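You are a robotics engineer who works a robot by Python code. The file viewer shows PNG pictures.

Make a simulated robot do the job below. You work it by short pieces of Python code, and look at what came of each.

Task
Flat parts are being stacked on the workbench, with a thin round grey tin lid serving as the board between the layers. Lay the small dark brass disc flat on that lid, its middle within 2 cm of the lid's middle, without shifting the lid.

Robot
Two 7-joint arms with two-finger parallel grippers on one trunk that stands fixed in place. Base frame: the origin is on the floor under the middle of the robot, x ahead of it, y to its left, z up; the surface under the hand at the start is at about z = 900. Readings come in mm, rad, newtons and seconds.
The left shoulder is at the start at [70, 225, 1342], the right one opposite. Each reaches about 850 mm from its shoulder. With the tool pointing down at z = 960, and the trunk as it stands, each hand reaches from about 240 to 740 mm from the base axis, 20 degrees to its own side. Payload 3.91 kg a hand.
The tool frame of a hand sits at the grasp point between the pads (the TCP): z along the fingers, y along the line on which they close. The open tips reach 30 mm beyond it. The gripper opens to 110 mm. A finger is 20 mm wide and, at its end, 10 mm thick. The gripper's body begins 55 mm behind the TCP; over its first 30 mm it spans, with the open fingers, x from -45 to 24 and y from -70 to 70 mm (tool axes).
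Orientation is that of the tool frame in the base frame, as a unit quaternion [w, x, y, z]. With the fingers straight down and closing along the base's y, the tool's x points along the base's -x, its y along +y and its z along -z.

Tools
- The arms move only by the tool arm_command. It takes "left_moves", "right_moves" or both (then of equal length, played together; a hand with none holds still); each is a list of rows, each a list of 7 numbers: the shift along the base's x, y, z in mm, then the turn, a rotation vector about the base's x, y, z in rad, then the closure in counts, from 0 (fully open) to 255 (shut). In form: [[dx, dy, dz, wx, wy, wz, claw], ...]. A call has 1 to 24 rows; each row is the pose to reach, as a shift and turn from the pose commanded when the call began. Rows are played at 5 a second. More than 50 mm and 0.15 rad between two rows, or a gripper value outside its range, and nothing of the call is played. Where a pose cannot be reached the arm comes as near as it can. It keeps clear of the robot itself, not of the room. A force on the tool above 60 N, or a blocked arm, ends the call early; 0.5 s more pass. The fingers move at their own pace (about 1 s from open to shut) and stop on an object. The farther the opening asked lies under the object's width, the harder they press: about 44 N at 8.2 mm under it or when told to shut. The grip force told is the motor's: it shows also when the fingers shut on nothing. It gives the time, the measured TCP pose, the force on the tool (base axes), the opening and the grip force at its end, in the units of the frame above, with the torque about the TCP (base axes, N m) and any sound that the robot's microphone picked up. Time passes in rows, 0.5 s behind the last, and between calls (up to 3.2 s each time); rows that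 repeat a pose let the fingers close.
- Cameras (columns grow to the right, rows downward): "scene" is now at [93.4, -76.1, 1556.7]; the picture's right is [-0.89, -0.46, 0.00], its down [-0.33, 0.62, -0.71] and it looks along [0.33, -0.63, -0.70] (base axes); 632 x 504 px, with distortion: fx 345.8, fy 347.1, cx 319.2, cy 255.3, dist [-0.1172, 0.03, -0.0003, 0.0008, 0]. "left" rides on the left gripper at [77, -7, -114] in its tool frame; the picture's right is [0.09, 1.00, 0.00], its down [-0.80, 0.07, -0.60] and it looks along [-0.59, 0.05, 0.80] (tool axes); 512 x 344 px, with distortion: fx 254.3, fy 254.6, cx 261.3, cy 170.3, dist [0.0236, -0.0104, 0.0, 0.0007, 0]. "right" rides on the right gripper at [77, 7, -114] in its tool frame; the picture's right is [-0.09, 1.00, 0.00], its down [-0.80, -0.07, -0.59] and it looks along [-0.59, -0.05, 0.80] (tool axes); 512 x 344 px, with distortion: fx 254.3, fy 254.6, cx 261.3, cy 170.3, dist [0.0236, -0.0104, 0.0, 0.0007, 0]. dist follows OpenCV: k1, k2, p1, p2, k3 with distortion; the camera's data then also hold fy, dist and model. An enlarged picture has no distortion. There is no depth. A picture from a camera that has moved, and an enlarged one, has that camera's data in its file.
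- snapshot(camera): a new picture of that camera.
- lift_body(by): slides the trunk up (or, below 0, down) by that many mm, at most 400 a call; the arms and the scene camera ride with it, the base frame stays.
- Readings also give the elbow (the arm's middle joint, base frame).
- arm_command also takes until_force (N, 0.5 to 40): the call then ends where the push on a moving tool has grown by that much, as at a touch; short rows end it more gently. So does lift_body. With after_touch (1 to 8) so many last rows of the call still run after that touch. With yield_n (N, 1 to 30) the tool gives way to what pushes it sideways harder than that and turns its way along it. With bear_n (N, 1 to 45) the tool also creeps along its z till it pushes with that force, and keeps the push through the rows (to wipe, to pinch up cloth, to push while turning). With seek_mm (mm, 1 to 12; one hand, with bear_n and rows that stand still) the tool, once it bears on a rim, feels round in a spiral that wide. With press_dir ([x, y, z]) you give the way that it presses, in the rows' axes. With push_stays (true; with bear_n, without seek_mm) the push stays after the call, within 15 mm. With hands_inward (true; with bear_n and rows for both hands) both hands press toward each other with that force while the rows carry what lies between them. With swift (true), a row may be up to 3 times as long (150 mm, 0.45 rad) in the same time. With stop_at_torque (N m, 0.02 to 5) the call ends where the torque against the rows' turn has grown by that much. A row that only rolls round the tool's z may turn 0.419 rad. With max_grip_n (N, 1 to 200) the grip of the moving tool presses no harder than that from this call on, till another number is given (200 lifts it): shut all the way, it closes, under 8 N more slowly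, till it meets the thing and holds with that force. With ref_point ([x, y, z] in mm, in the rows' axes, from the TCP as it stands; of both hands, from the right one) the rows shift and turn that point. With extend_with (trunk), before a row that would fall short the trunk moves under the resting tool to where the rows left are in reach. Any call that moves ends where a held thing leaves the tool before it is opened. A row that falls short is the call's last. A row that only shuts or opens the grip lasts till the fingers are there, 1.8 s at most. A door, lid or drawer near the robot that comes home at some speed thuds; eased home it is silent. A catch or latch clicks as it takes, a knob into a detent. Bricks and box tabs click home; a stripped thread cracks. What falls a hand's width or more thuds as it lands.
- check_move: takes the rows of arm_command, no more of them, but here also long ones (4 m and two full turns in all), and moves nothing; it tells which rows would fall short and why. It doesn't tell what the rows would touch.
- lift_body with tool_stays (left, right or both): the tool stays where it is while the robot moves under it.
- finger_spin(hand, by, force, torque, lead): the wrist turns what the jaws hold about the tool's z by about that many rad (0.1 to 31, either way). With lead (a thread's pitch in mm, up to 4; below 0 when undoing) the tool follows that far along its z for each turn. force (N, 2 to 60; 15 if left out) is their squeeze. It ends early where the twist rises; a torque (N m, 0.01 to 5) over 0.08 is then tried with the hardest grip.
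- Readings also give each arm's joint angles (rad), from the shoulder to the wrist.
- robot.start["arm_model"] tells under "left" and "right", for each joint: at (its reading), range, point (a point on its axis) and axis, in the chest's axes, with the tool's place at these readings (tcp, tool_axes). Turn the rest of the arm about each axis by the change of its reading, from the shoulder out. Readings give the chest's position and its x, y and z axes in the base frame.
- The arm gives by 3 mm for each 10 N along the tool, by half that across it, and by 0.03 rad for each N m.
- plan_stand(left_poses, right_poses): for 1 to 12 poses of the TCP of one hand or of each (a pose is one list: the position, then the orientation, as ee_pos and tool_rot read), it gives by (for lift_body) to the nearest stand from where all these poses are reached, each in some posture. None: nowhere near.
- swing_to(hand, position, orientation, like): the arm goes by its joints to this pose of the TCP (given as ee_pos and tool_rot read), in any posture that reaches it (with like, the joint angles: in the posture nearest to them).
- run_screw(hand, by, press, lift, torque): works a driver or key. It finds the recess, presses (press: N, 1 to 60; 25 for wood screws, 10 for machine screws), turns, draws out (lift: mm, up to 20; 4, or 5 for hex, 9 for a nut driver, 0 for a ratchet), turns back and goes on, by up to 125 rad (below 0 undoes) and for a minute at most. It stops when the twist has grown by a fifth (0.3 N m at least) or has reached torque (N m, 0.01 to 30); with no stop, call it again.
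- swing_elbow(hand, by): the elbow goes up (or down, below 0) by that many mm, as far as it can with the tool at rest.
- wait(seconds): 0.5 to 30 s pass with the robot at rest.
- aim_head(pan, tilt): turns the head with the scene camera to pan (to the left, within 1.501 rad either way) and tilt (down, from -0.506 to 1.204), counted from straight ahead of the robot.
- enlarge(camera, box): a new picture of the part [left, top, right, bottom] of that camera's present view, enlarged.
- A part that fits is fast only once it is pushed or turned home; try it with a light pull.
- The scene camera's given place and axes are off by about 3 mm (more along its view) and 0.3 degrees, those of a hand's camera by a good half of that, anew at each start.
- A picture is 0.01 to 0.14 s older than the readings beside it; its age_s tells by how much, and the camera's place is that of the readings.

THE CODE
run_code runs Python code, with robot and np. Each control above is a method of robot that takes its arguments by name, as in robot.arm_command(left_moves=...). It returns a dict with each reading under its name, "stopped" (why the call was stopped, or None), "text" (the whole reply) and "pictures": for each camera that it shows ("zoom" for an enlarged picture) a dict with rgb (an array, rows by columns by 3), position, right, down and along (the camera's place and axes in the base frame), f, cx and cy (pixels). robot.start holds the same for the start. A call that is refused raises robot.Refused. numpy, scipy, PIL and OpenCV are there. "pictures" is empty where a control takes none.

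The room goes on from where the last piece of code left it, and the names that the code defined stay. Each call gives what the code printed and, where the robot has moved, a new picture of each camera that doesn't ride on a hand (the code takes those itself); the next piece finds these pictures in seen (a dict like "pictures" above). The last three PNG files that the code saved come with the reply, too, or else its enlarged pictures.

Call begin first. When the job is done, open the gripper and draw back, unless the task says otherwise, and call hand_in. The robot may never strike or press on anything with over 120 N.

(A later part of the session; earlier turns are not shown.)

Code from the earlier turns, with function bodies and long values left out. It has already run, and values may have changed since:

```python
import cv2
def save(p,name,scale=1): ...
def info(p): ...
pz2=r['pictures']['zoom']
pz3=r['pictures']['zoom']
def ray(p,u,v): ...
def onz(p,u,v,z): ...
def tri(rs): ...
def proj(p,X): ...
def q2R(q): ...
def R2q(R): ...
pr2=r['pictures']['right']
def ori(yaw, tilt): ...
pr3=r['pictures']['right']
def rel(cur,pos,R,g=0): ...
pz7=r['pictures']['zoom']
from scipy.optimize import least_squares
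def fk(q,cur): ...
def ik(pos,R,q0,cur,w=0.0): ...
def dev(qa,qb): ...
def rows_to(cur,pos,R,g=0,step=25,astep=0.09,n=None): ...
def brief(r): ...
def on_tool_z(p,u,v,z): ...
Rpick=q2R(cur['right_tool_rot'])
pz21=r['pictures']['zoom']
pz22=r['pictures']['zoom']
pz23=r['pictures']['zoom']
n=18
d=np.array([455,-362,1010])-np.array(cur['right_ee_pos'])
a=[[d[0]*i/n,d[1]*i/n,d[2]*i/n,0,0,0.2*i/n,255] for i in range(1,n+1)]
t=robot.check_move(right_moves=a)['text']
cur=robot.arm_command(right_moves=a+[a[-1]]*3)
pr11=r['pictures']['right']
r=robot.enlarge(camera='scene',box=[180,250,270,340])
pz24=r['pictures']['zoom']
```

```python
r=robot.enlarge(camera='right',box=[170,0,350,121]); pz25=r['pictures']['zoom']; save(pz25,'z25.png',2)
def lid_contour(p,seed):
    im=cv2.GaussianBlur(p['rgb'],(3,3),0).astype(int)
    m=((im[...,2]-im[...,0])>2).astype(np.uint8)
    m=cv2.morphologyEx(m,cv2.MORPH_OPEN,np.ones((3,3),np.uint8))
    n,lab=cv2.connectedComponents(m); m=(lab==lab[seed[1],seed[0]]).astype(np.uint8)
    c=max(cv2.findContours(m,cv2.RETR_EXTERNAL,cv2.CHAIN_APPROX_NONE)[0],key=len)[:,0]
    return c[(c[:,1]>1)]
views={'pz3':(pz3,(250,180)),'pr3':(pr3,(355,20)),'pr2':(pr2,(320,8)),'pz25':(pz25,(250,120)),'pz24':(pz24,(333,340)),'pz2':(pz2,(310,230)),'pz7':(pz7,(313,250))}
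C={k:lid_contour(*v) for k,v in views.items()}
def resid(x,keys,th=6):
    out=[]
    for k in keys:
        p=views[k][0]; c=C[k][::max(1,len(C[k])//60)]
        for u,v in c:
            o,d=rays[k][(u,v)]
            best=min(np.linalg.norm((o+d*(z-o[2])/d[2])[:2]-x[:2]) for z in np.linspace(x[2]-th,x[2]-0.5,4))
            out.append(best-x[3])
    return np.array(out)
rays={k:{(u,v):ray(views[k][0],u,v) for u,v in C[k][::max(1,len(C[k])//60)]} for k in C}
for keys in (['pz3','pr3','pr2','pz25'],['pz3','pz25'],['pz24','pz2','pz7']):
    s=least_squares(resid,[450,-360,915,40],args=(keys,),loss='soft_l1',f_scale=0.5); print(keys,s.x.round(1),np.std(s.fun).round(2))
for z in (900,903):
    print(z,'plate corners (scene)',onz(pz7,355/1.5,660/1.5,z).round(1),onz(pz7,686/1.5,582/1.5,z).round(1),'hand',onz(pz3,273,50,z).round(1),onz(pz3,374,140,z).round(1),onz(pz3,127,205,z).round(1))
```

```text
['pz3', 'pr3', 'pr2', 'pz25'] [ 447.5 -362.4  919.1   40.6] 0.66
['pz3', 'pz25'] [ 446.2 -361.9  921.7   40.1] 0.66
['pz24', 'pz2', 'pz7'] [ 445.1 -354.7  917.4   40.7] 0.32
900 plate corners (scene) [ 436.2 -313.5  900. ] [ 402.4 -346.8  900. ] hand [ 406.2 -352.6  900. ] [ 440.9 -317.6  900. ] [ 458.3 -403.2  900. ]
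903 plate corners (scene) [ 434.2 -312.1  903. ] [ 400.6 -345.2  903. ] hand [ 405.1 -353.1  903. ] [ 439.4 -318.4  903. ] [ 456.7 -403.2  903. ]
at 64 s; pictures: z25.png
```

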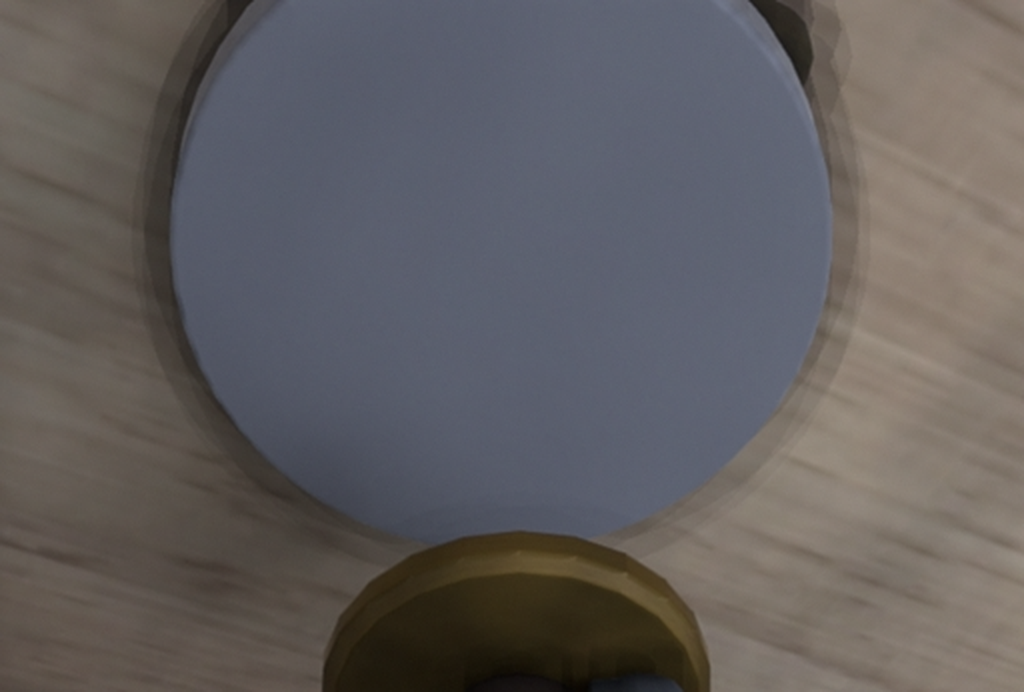

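```python
d=np.array([440.3,-359.3,970])-np.array(cur['right_ee_pos'])
n=10; a=[[d[0]*min(1,i/6),d[1]*min(1,i/6),d[2]*i/n,0,0,0,255] for i in range(1,n+1)]
cur=robot.arm_command(right_moves=a+[a[-1]]*4,until_force=3); brief(cur); print(cur.get('right_mean force'))
r=robot.enlarge(camera='right',box=[160,20,360,160]); pz26=r['pictures']['zoom']; save(pz26,'z26.png',2)
r=robot.enlarge(camera='scene',box=[192,272,264,338]); pz27=r['pictures']['zoom']; save(pz27,'z27.png',1.5)
def tilt_err(cur):
    n=(q2R(cur['right_tool_rot'])*Rpick.inv()).apply([0,0,1]); return np.degrees(n[:2])
print('disc normal deg',tilt_err(cur))
k=onz(pz21,360/1.5,302/1.5,912.5); B=lambda p:np.array([p['right'],p['down'],p['along']])
kc=B(pz21)@(k-pz21['position']); print('knob now',pz26['position']+B(pz26).T@kc)
views['pz26']=(pz26,(150,100)); 
```

```text
None pos [440.1, -358.4, 971.7] rot [0.172, 0.135, 0.975, -0.025] F [-0.6, -0.1, -1.4] w 15.0 17.6 
 q [1.838, 1.408, -1.967, 2.122, -1.232, -0.326, 2.51] elbow [136.1, -516.1, 1264.4] chest [3.9, -2.1, 1253.7]
[-0.27, 0.12, -0.63]
disc normal deg [ 0.01187016 -0.02819335]
knob now [ 447.25448487 -359.35180778  946.28026932]
at 67 s; pictures: scene, z26.png, z27.png
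```

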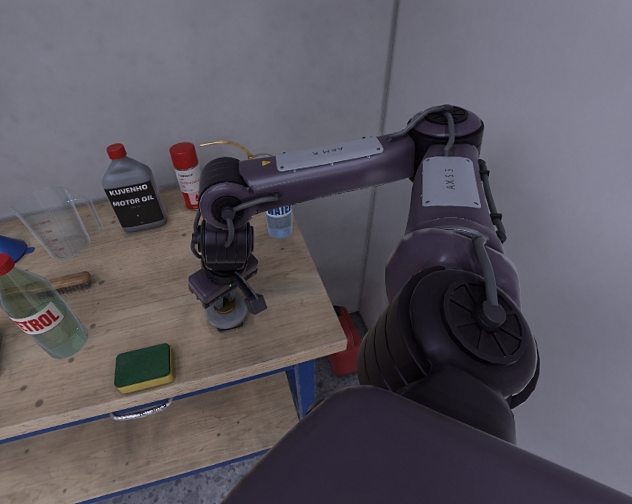

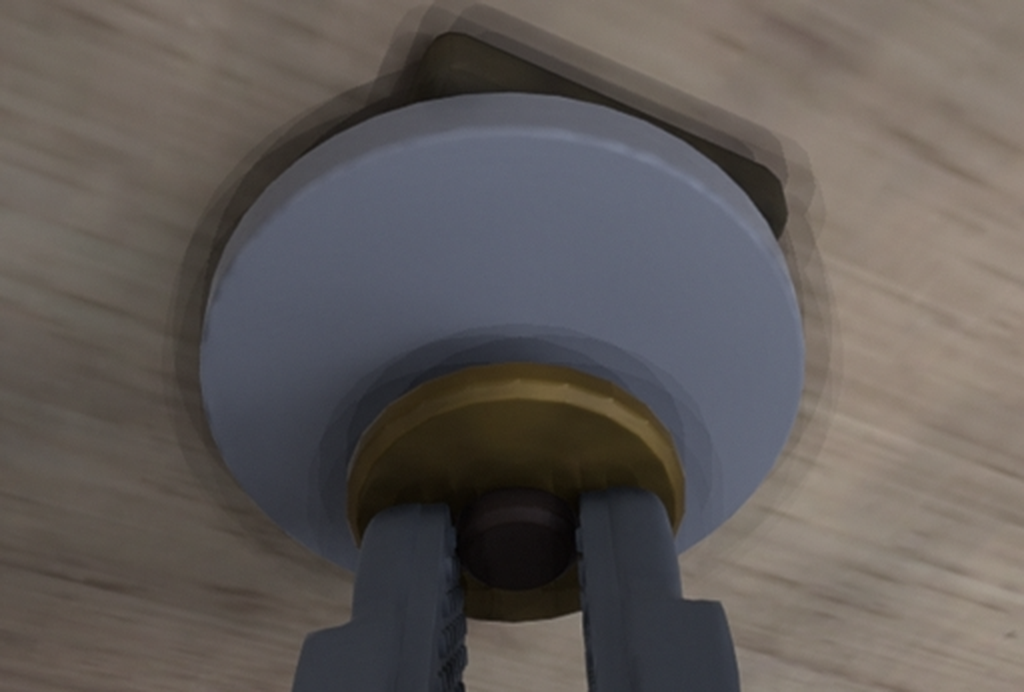

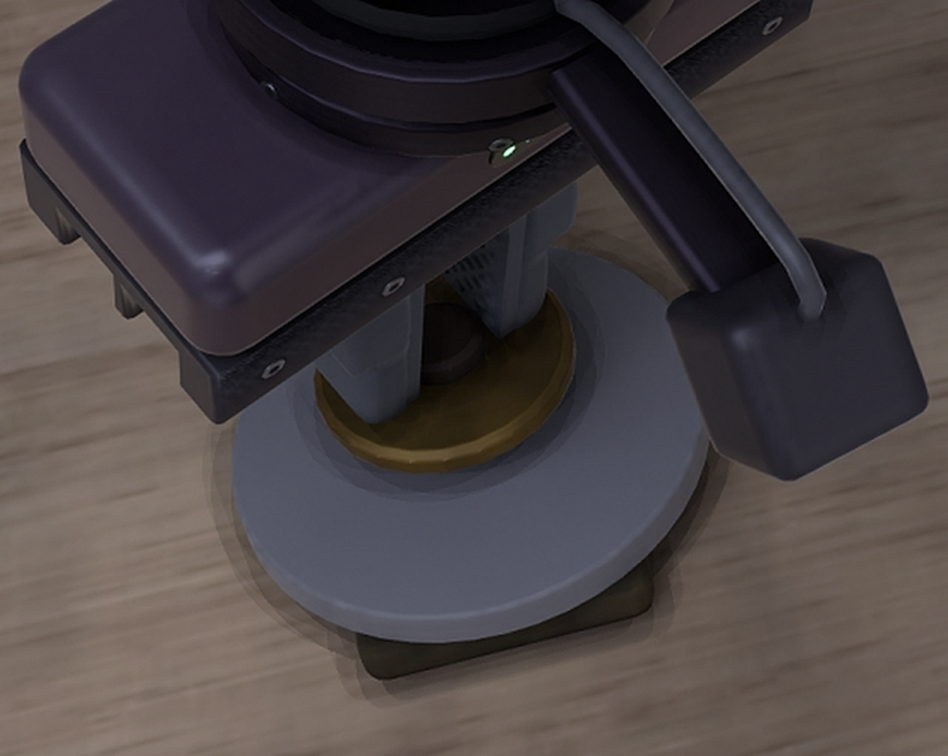

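```python
pts=[(515,134),(400,152),(300,200),(225,285),(202,370),(215,440),(270,520),(340,568),(700,541),(770,465),(803,370),(790,290),(730,205),(630,150)]
def fitc(p,pts,z,sc):
    W=np.array([onz(p,u/sc,v/sc,z)[:2] for u,v in pts])
    s=least_squares(lambda x:np.linalg.norm(W-x[:2],axis=1)-x[2],[447,-360,40]); return s.x
for z in (917,919,921): print(z,fitc(pz26,pts,z,2).round(1))
c=fitc(pz26,pts,919,2); kn=pz26['position']+B(pz26).T@kc
dx,dy=np.clip(c[:2]-kn[:2],-3,3); print(dx,dy)
a=[[dx*min(1,i/3),dy*min(1,i/3),-1.5*i,0,0,0,255] for i in range(1,6)]
cur=robot.arm_command(right_moves=a+[a[-1]]*4,until_force=2.5); brief(cur); print(cur.get('right_mean force'))
for k in range(16):
    if cur['stopped'] or cur['right_mean force'][2]>0.2: break
    cur=robot.arm_command(right_moves=[[0,0,-0.7,0,0,0,255]]*6)
    print(k,cur['right_ee_pos'],cur['right_mean force'])
r=robot.enlarge(camera='right',box=[160,40,360,180]); pz28=r['pictures']['zoom']; save(pz28,'z28.png',2)
r=robot.enlarge(camera='scene',box=[192,272,264,338]); pz29=r['pictures']['zoom']; save(pz29,'z29.png',1.5)
```

```text
917 [ 450.7 -361.9   41. ]
919 [ 449.  -361.3   40.4]
921 [ 447.3 -360.7   39.8]
1.7504954041039582 -1.9446196066635935
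None pos [443.8, -360.4, 963.4] rot [0.172, 0.135, 0.975, -0.025] F [-0.3, 1.3, -0.8] w 15.0 17.0 
 q [1.817, 1.4, -1.974, 2.103, -1.203, -0.335, 2.496] elbow [138.8, -518.3, 1264.6] chest [3.9, -2.1, 1253.7]
[0.02, -0.12, -0.85]
0 [442.4, -360.5, 963.2] [0.33, -0.02, -0.95]
1 [442.5, -360.5, 963.2] [-0.15, -0.05, -0.64]
2 [442.6, -359.7, 962.5] [-0.07, 0.01, -1.07]
3 [443.3, -359.8, 962.1] [-0.06, 0.04, -0.69]
4 [443.2, -358.9, 959.8] [-0.15, -0.14, -0.83]
5 [443.2, -358.9, 959.8] [-0.01, 0.02, -0.98]
6 [445.7, -358.0, 959.6] [0.11, -0.2, -0.85]
7 [444.0, -358.5, 958.3] [-0.07, 0.07, -0.92]
8 [444.0, -358.5, 958.3] [-0.09, 0.2, -0.68]
9 [442.3, -358.2, 957.4] [-0.08, -0.09, -0.7]
10 [442.7, -358.7, 957.3] [0.3, -0.04, 0.13]
11 [442.6, -359.6, 957.9] [0.51, 0.69, 2.4]
at 85 s; pictures: scene, z28.png, z29.png
```

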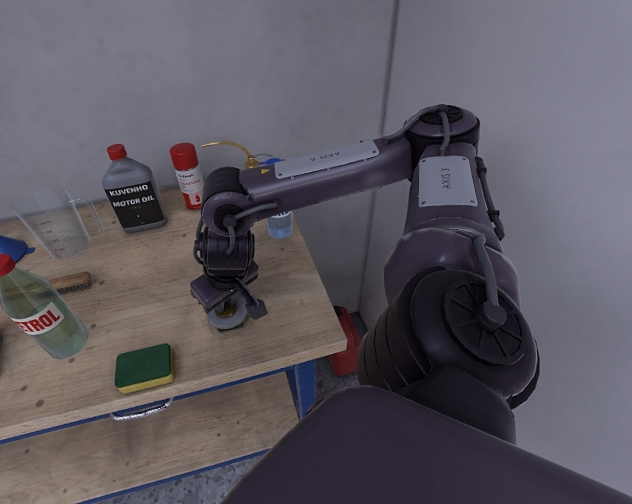

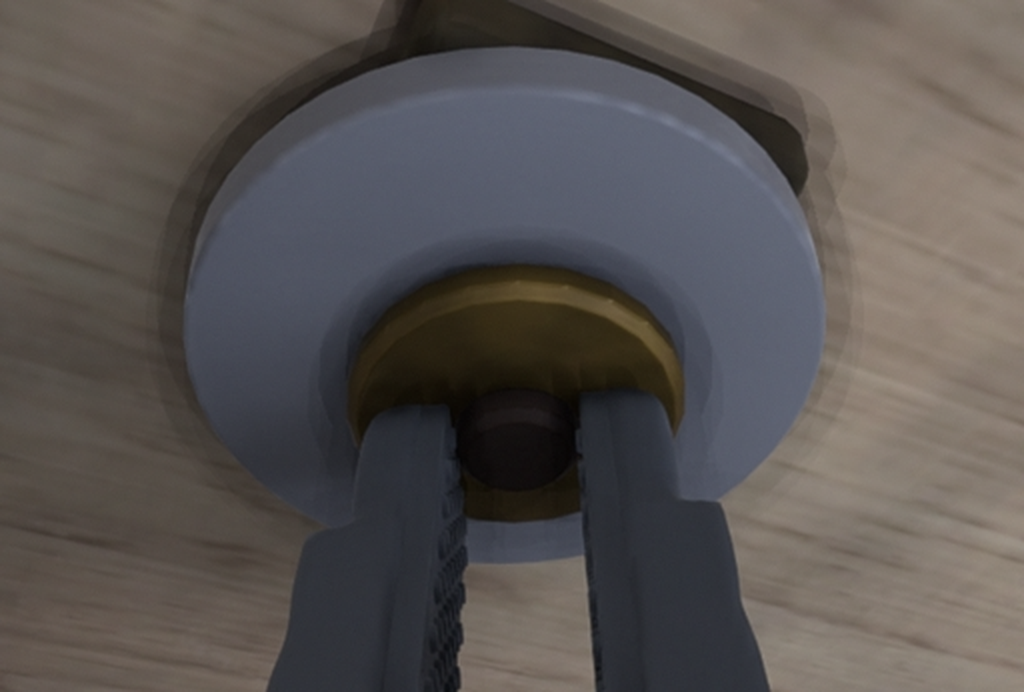

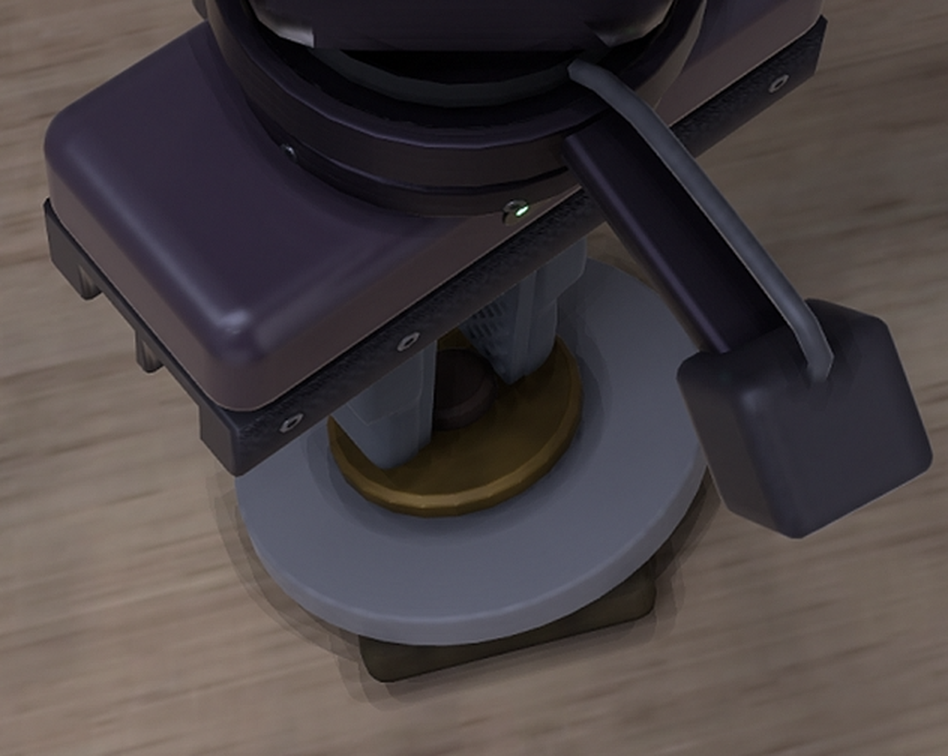

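```python
cur=robot.arm_command(right_moves=[[0,0,0.6,0,0,0,255]]*5); print(cur['right_ee_pos'],cur['right_mean force'])
cur=robot.arm_command(right_moves=[[0,0,0,0,0,0,g] for g in (225,218,212,206,200,195,195,195)]); brief(cur); print(cur.get('right_mean force'))
assert cur['right_width']>22
a=[[0,0,z,0,0,0,195] for z in (1.5,3,6,10,15,22,30,40,50,60,60,60)]
cur=robot.arm_command(right_moves=a); brief(cur)
r=robot.enlarge(camera='right',box=[170,0,350,121]); pz30=r['pictures']['zoom']; save(pz30,'z30.png',2)
r=robot.enlarge(camera='scene',box=[180,250,270,340]); pz31=r['pictures']['zoom']; save(pz31,'z31.png',1.5)
```

```text
[442.6, -359.6, 957.9] [0.43, 0.73, 2.4]
None pos [442.5, -360.1, 957.8] rot [0.173, 0.135, 0.975, -0.023] F [0.2, 1.0, 3.5] w 25.6 0.0 
 q [1.843, 1.4, -2.033, 2.098, -1.164, -0.342, 2.485] elbow [139.4, -517.2, 1268.1] chest [3.8, -1.8, 1255.6]
[0.12, 0.33, 3.21]
None pos [444.5, -359.6, 1014.1] rot [0.173, 0.134, 0.975, -0.022] F [0.1, 0.2, -0.8] w 25.6 0.0 
 q [1.936, 1.412, -1.918, 2.135, -1.353, -0.239, 2.541] elbow [133.7, -518.0, 1272.6] chest [4.2, -2.1, 1255.6]
at 91 s; pictures: scene, z30.png, z31.png
```

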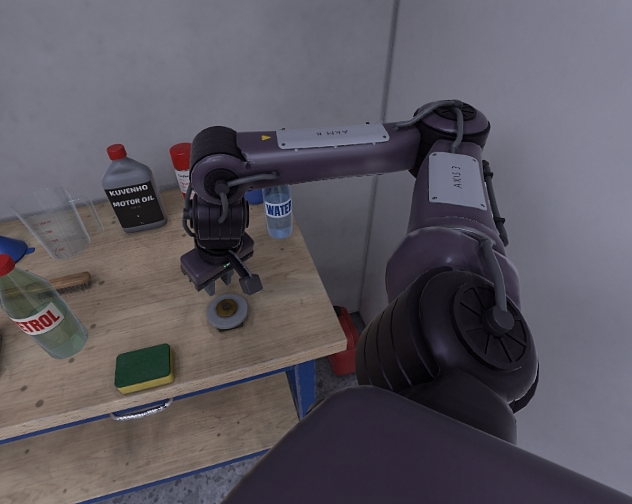

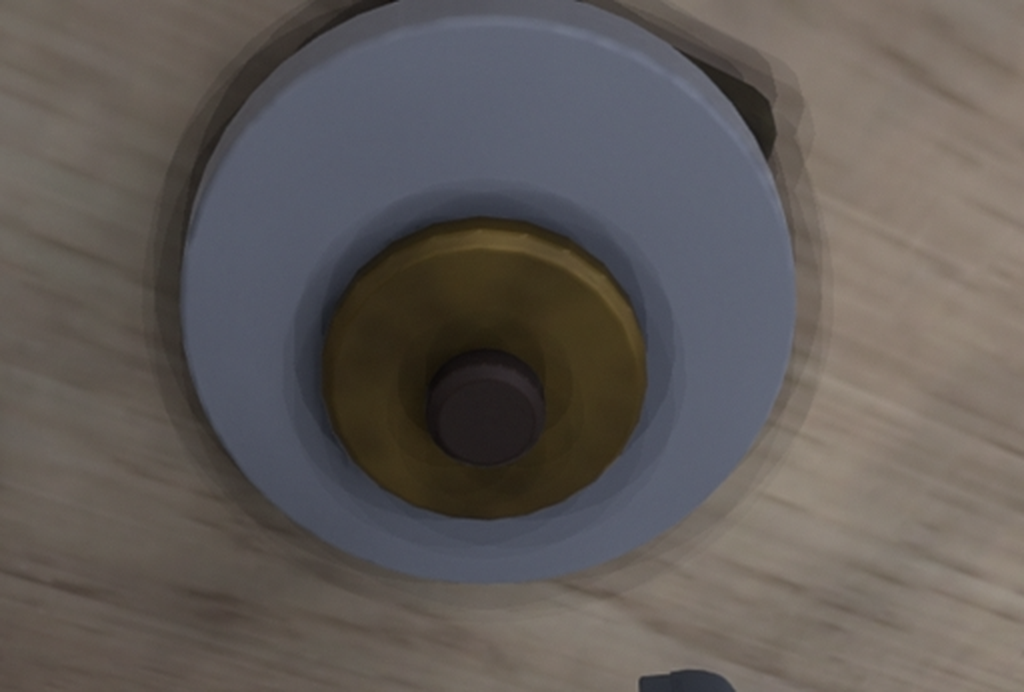

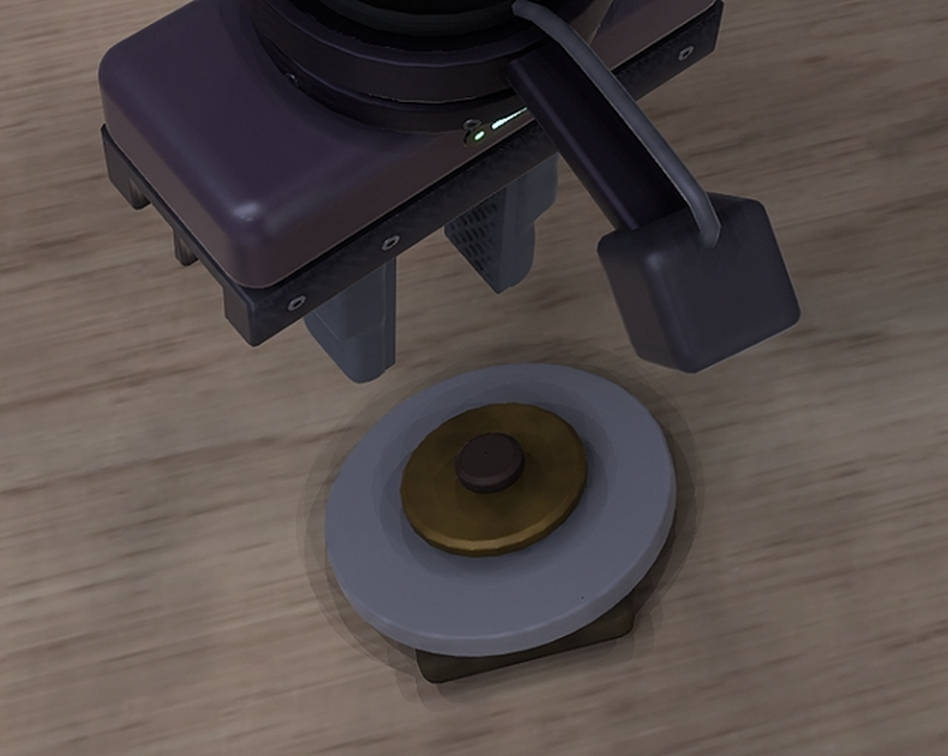

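```python
lid=fitc(pz30,[(500,20),(380,40),(270,105),(200,210),(182,300),(205,410),(290,520),(400,572),(500,582),(620,558),(730,475),(794,300),(775,190),(700,80),(600,32)],919.5,2)
dsc=fitc(pz30,[(485,240),(400,258),(335,320),(323,370),(350,455),(420,508),(485,519),(570,498),(635,430),(647,370),(620,295),(560,252)],923,2)
print('lid',lid.round(1),'disc',dsc.round(1),'offset',np.linalg.norm(lid[:2]-dsc[:2]).round(1))
a=[[6*i,3*i,14*i,0,0,0,max(0,195-40*i)] for i in range(1,9)]
t=robot.check_move(right_moves=a)['text'];print(t)
assert t.startswith('every')
cur=robot.arm_command(right_moves=a+[a[-1]]*2); brief(cur)
cur=robot.wait(seconds=3); brief(cur)
r=robot.enlarge(camera='scene',box=[180,250,270,340]); pz32=r['pictures']['zoom']; save(pz32,'z32.png',1.5)
# lid outline now against before the placing, both aligned on the bench's grain
g0=cv2.cvtColor(pz24['rgb'],cv2.COLOR_RGB2GRAY).astype(np.float32); g1=cv2.cvtColor(pz32['rgb'],cv2.COLOR_RGB2GRAY).astype(np.float32)
for n,(x0,y0,x1,y1) in dict(bench=(30,300,180,470),bench2=(490,330,610,470),lid_left=(205,330,262,420),lid_front=(285,400,420,460),lid_right=(420,290,470,380)).items():
    m=cv2.matchTemplate(g1[y0-15:y1+15,x0-15:x1+15],g0[y0:y1,x0:x1],cv2.TM_CCOEFF_NORMED); _,s,_,l=cv2.minMaxLoc(m); print(n,l[0]-15,l[1]-15,round(s,2))
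print('mm per px',np.linalg.norm(np.array([447,-360,919])-pz32['position'])/pz32['f'])
```

```text
lid [ 447.7 -361.4   40.6] disc [ 450.9 -363.7   21.6] offset 3.9
every row is in reach
None pos [490.7, -336.9, 1127.3] rot [0.173, 0.134, 0.975, -0.024] F [0.1, -0.3, -0.6] w 109.9 0.1 
 q [2.417, 1.119, -2.159, 1.97, -1.438, 0.084, 2.625] elbow [177.1, -489.0, 1355.3] chest [4.2, -1.7, 1252.0]
None pos [490.8, -336.5, 1127.1] rot [0.173, 0.134, 0.975, -0.024] F [0.7, 0.5, 0.7] w 109.9 0.0 
 q [2.417, 1.119, -2.159, 1.972, -1.438, 0.084, 2.625] elbow [177.1, -489.0, 1355.3] chest [4.3, -1.5, 1252.0]
bench 0 -4 0.97
bench2 1 -4 0.95
lid_left -1 -4 0.93
lid_front 0 -4 0.99
lid_right 0 -4 0.99
mm per px 0.37567803559734225
at 96 s; pictures: scene, z32.png
```

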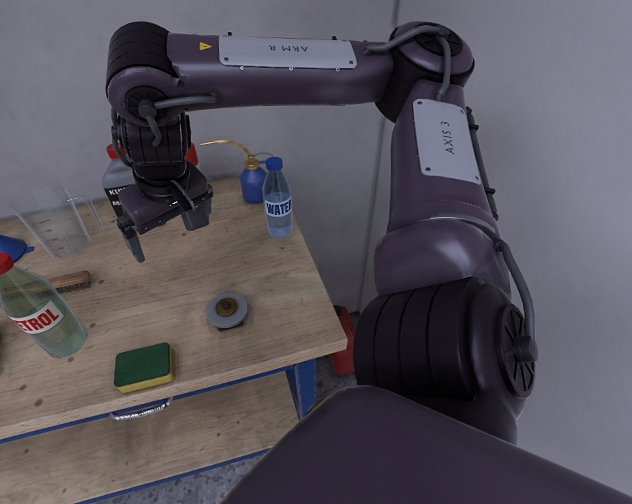

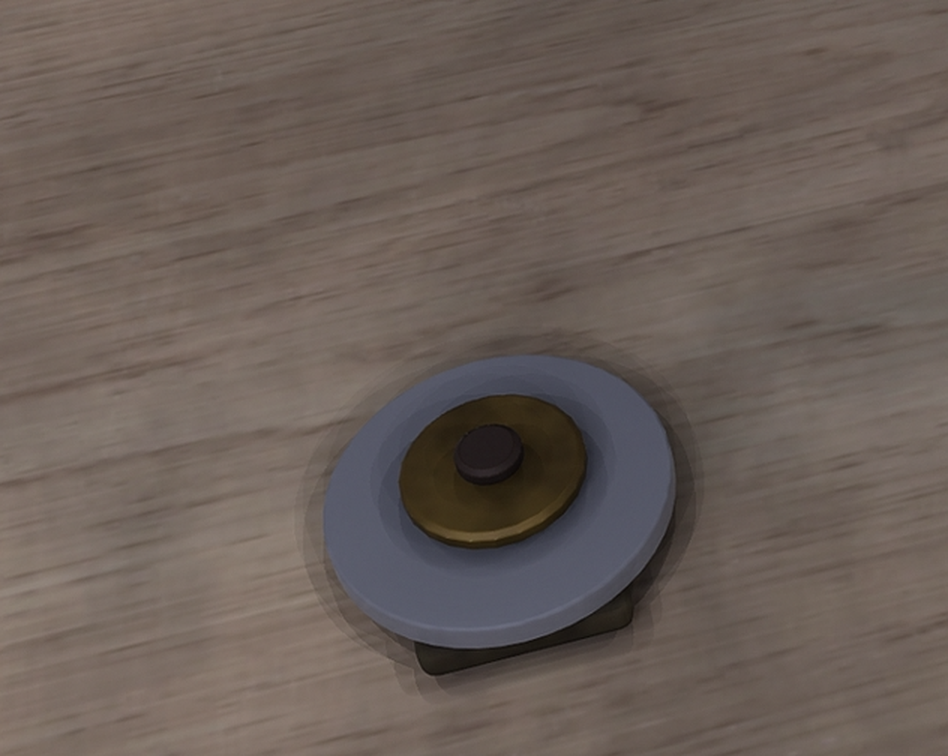

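Request:
hand_in()

```text
Handed in.
```

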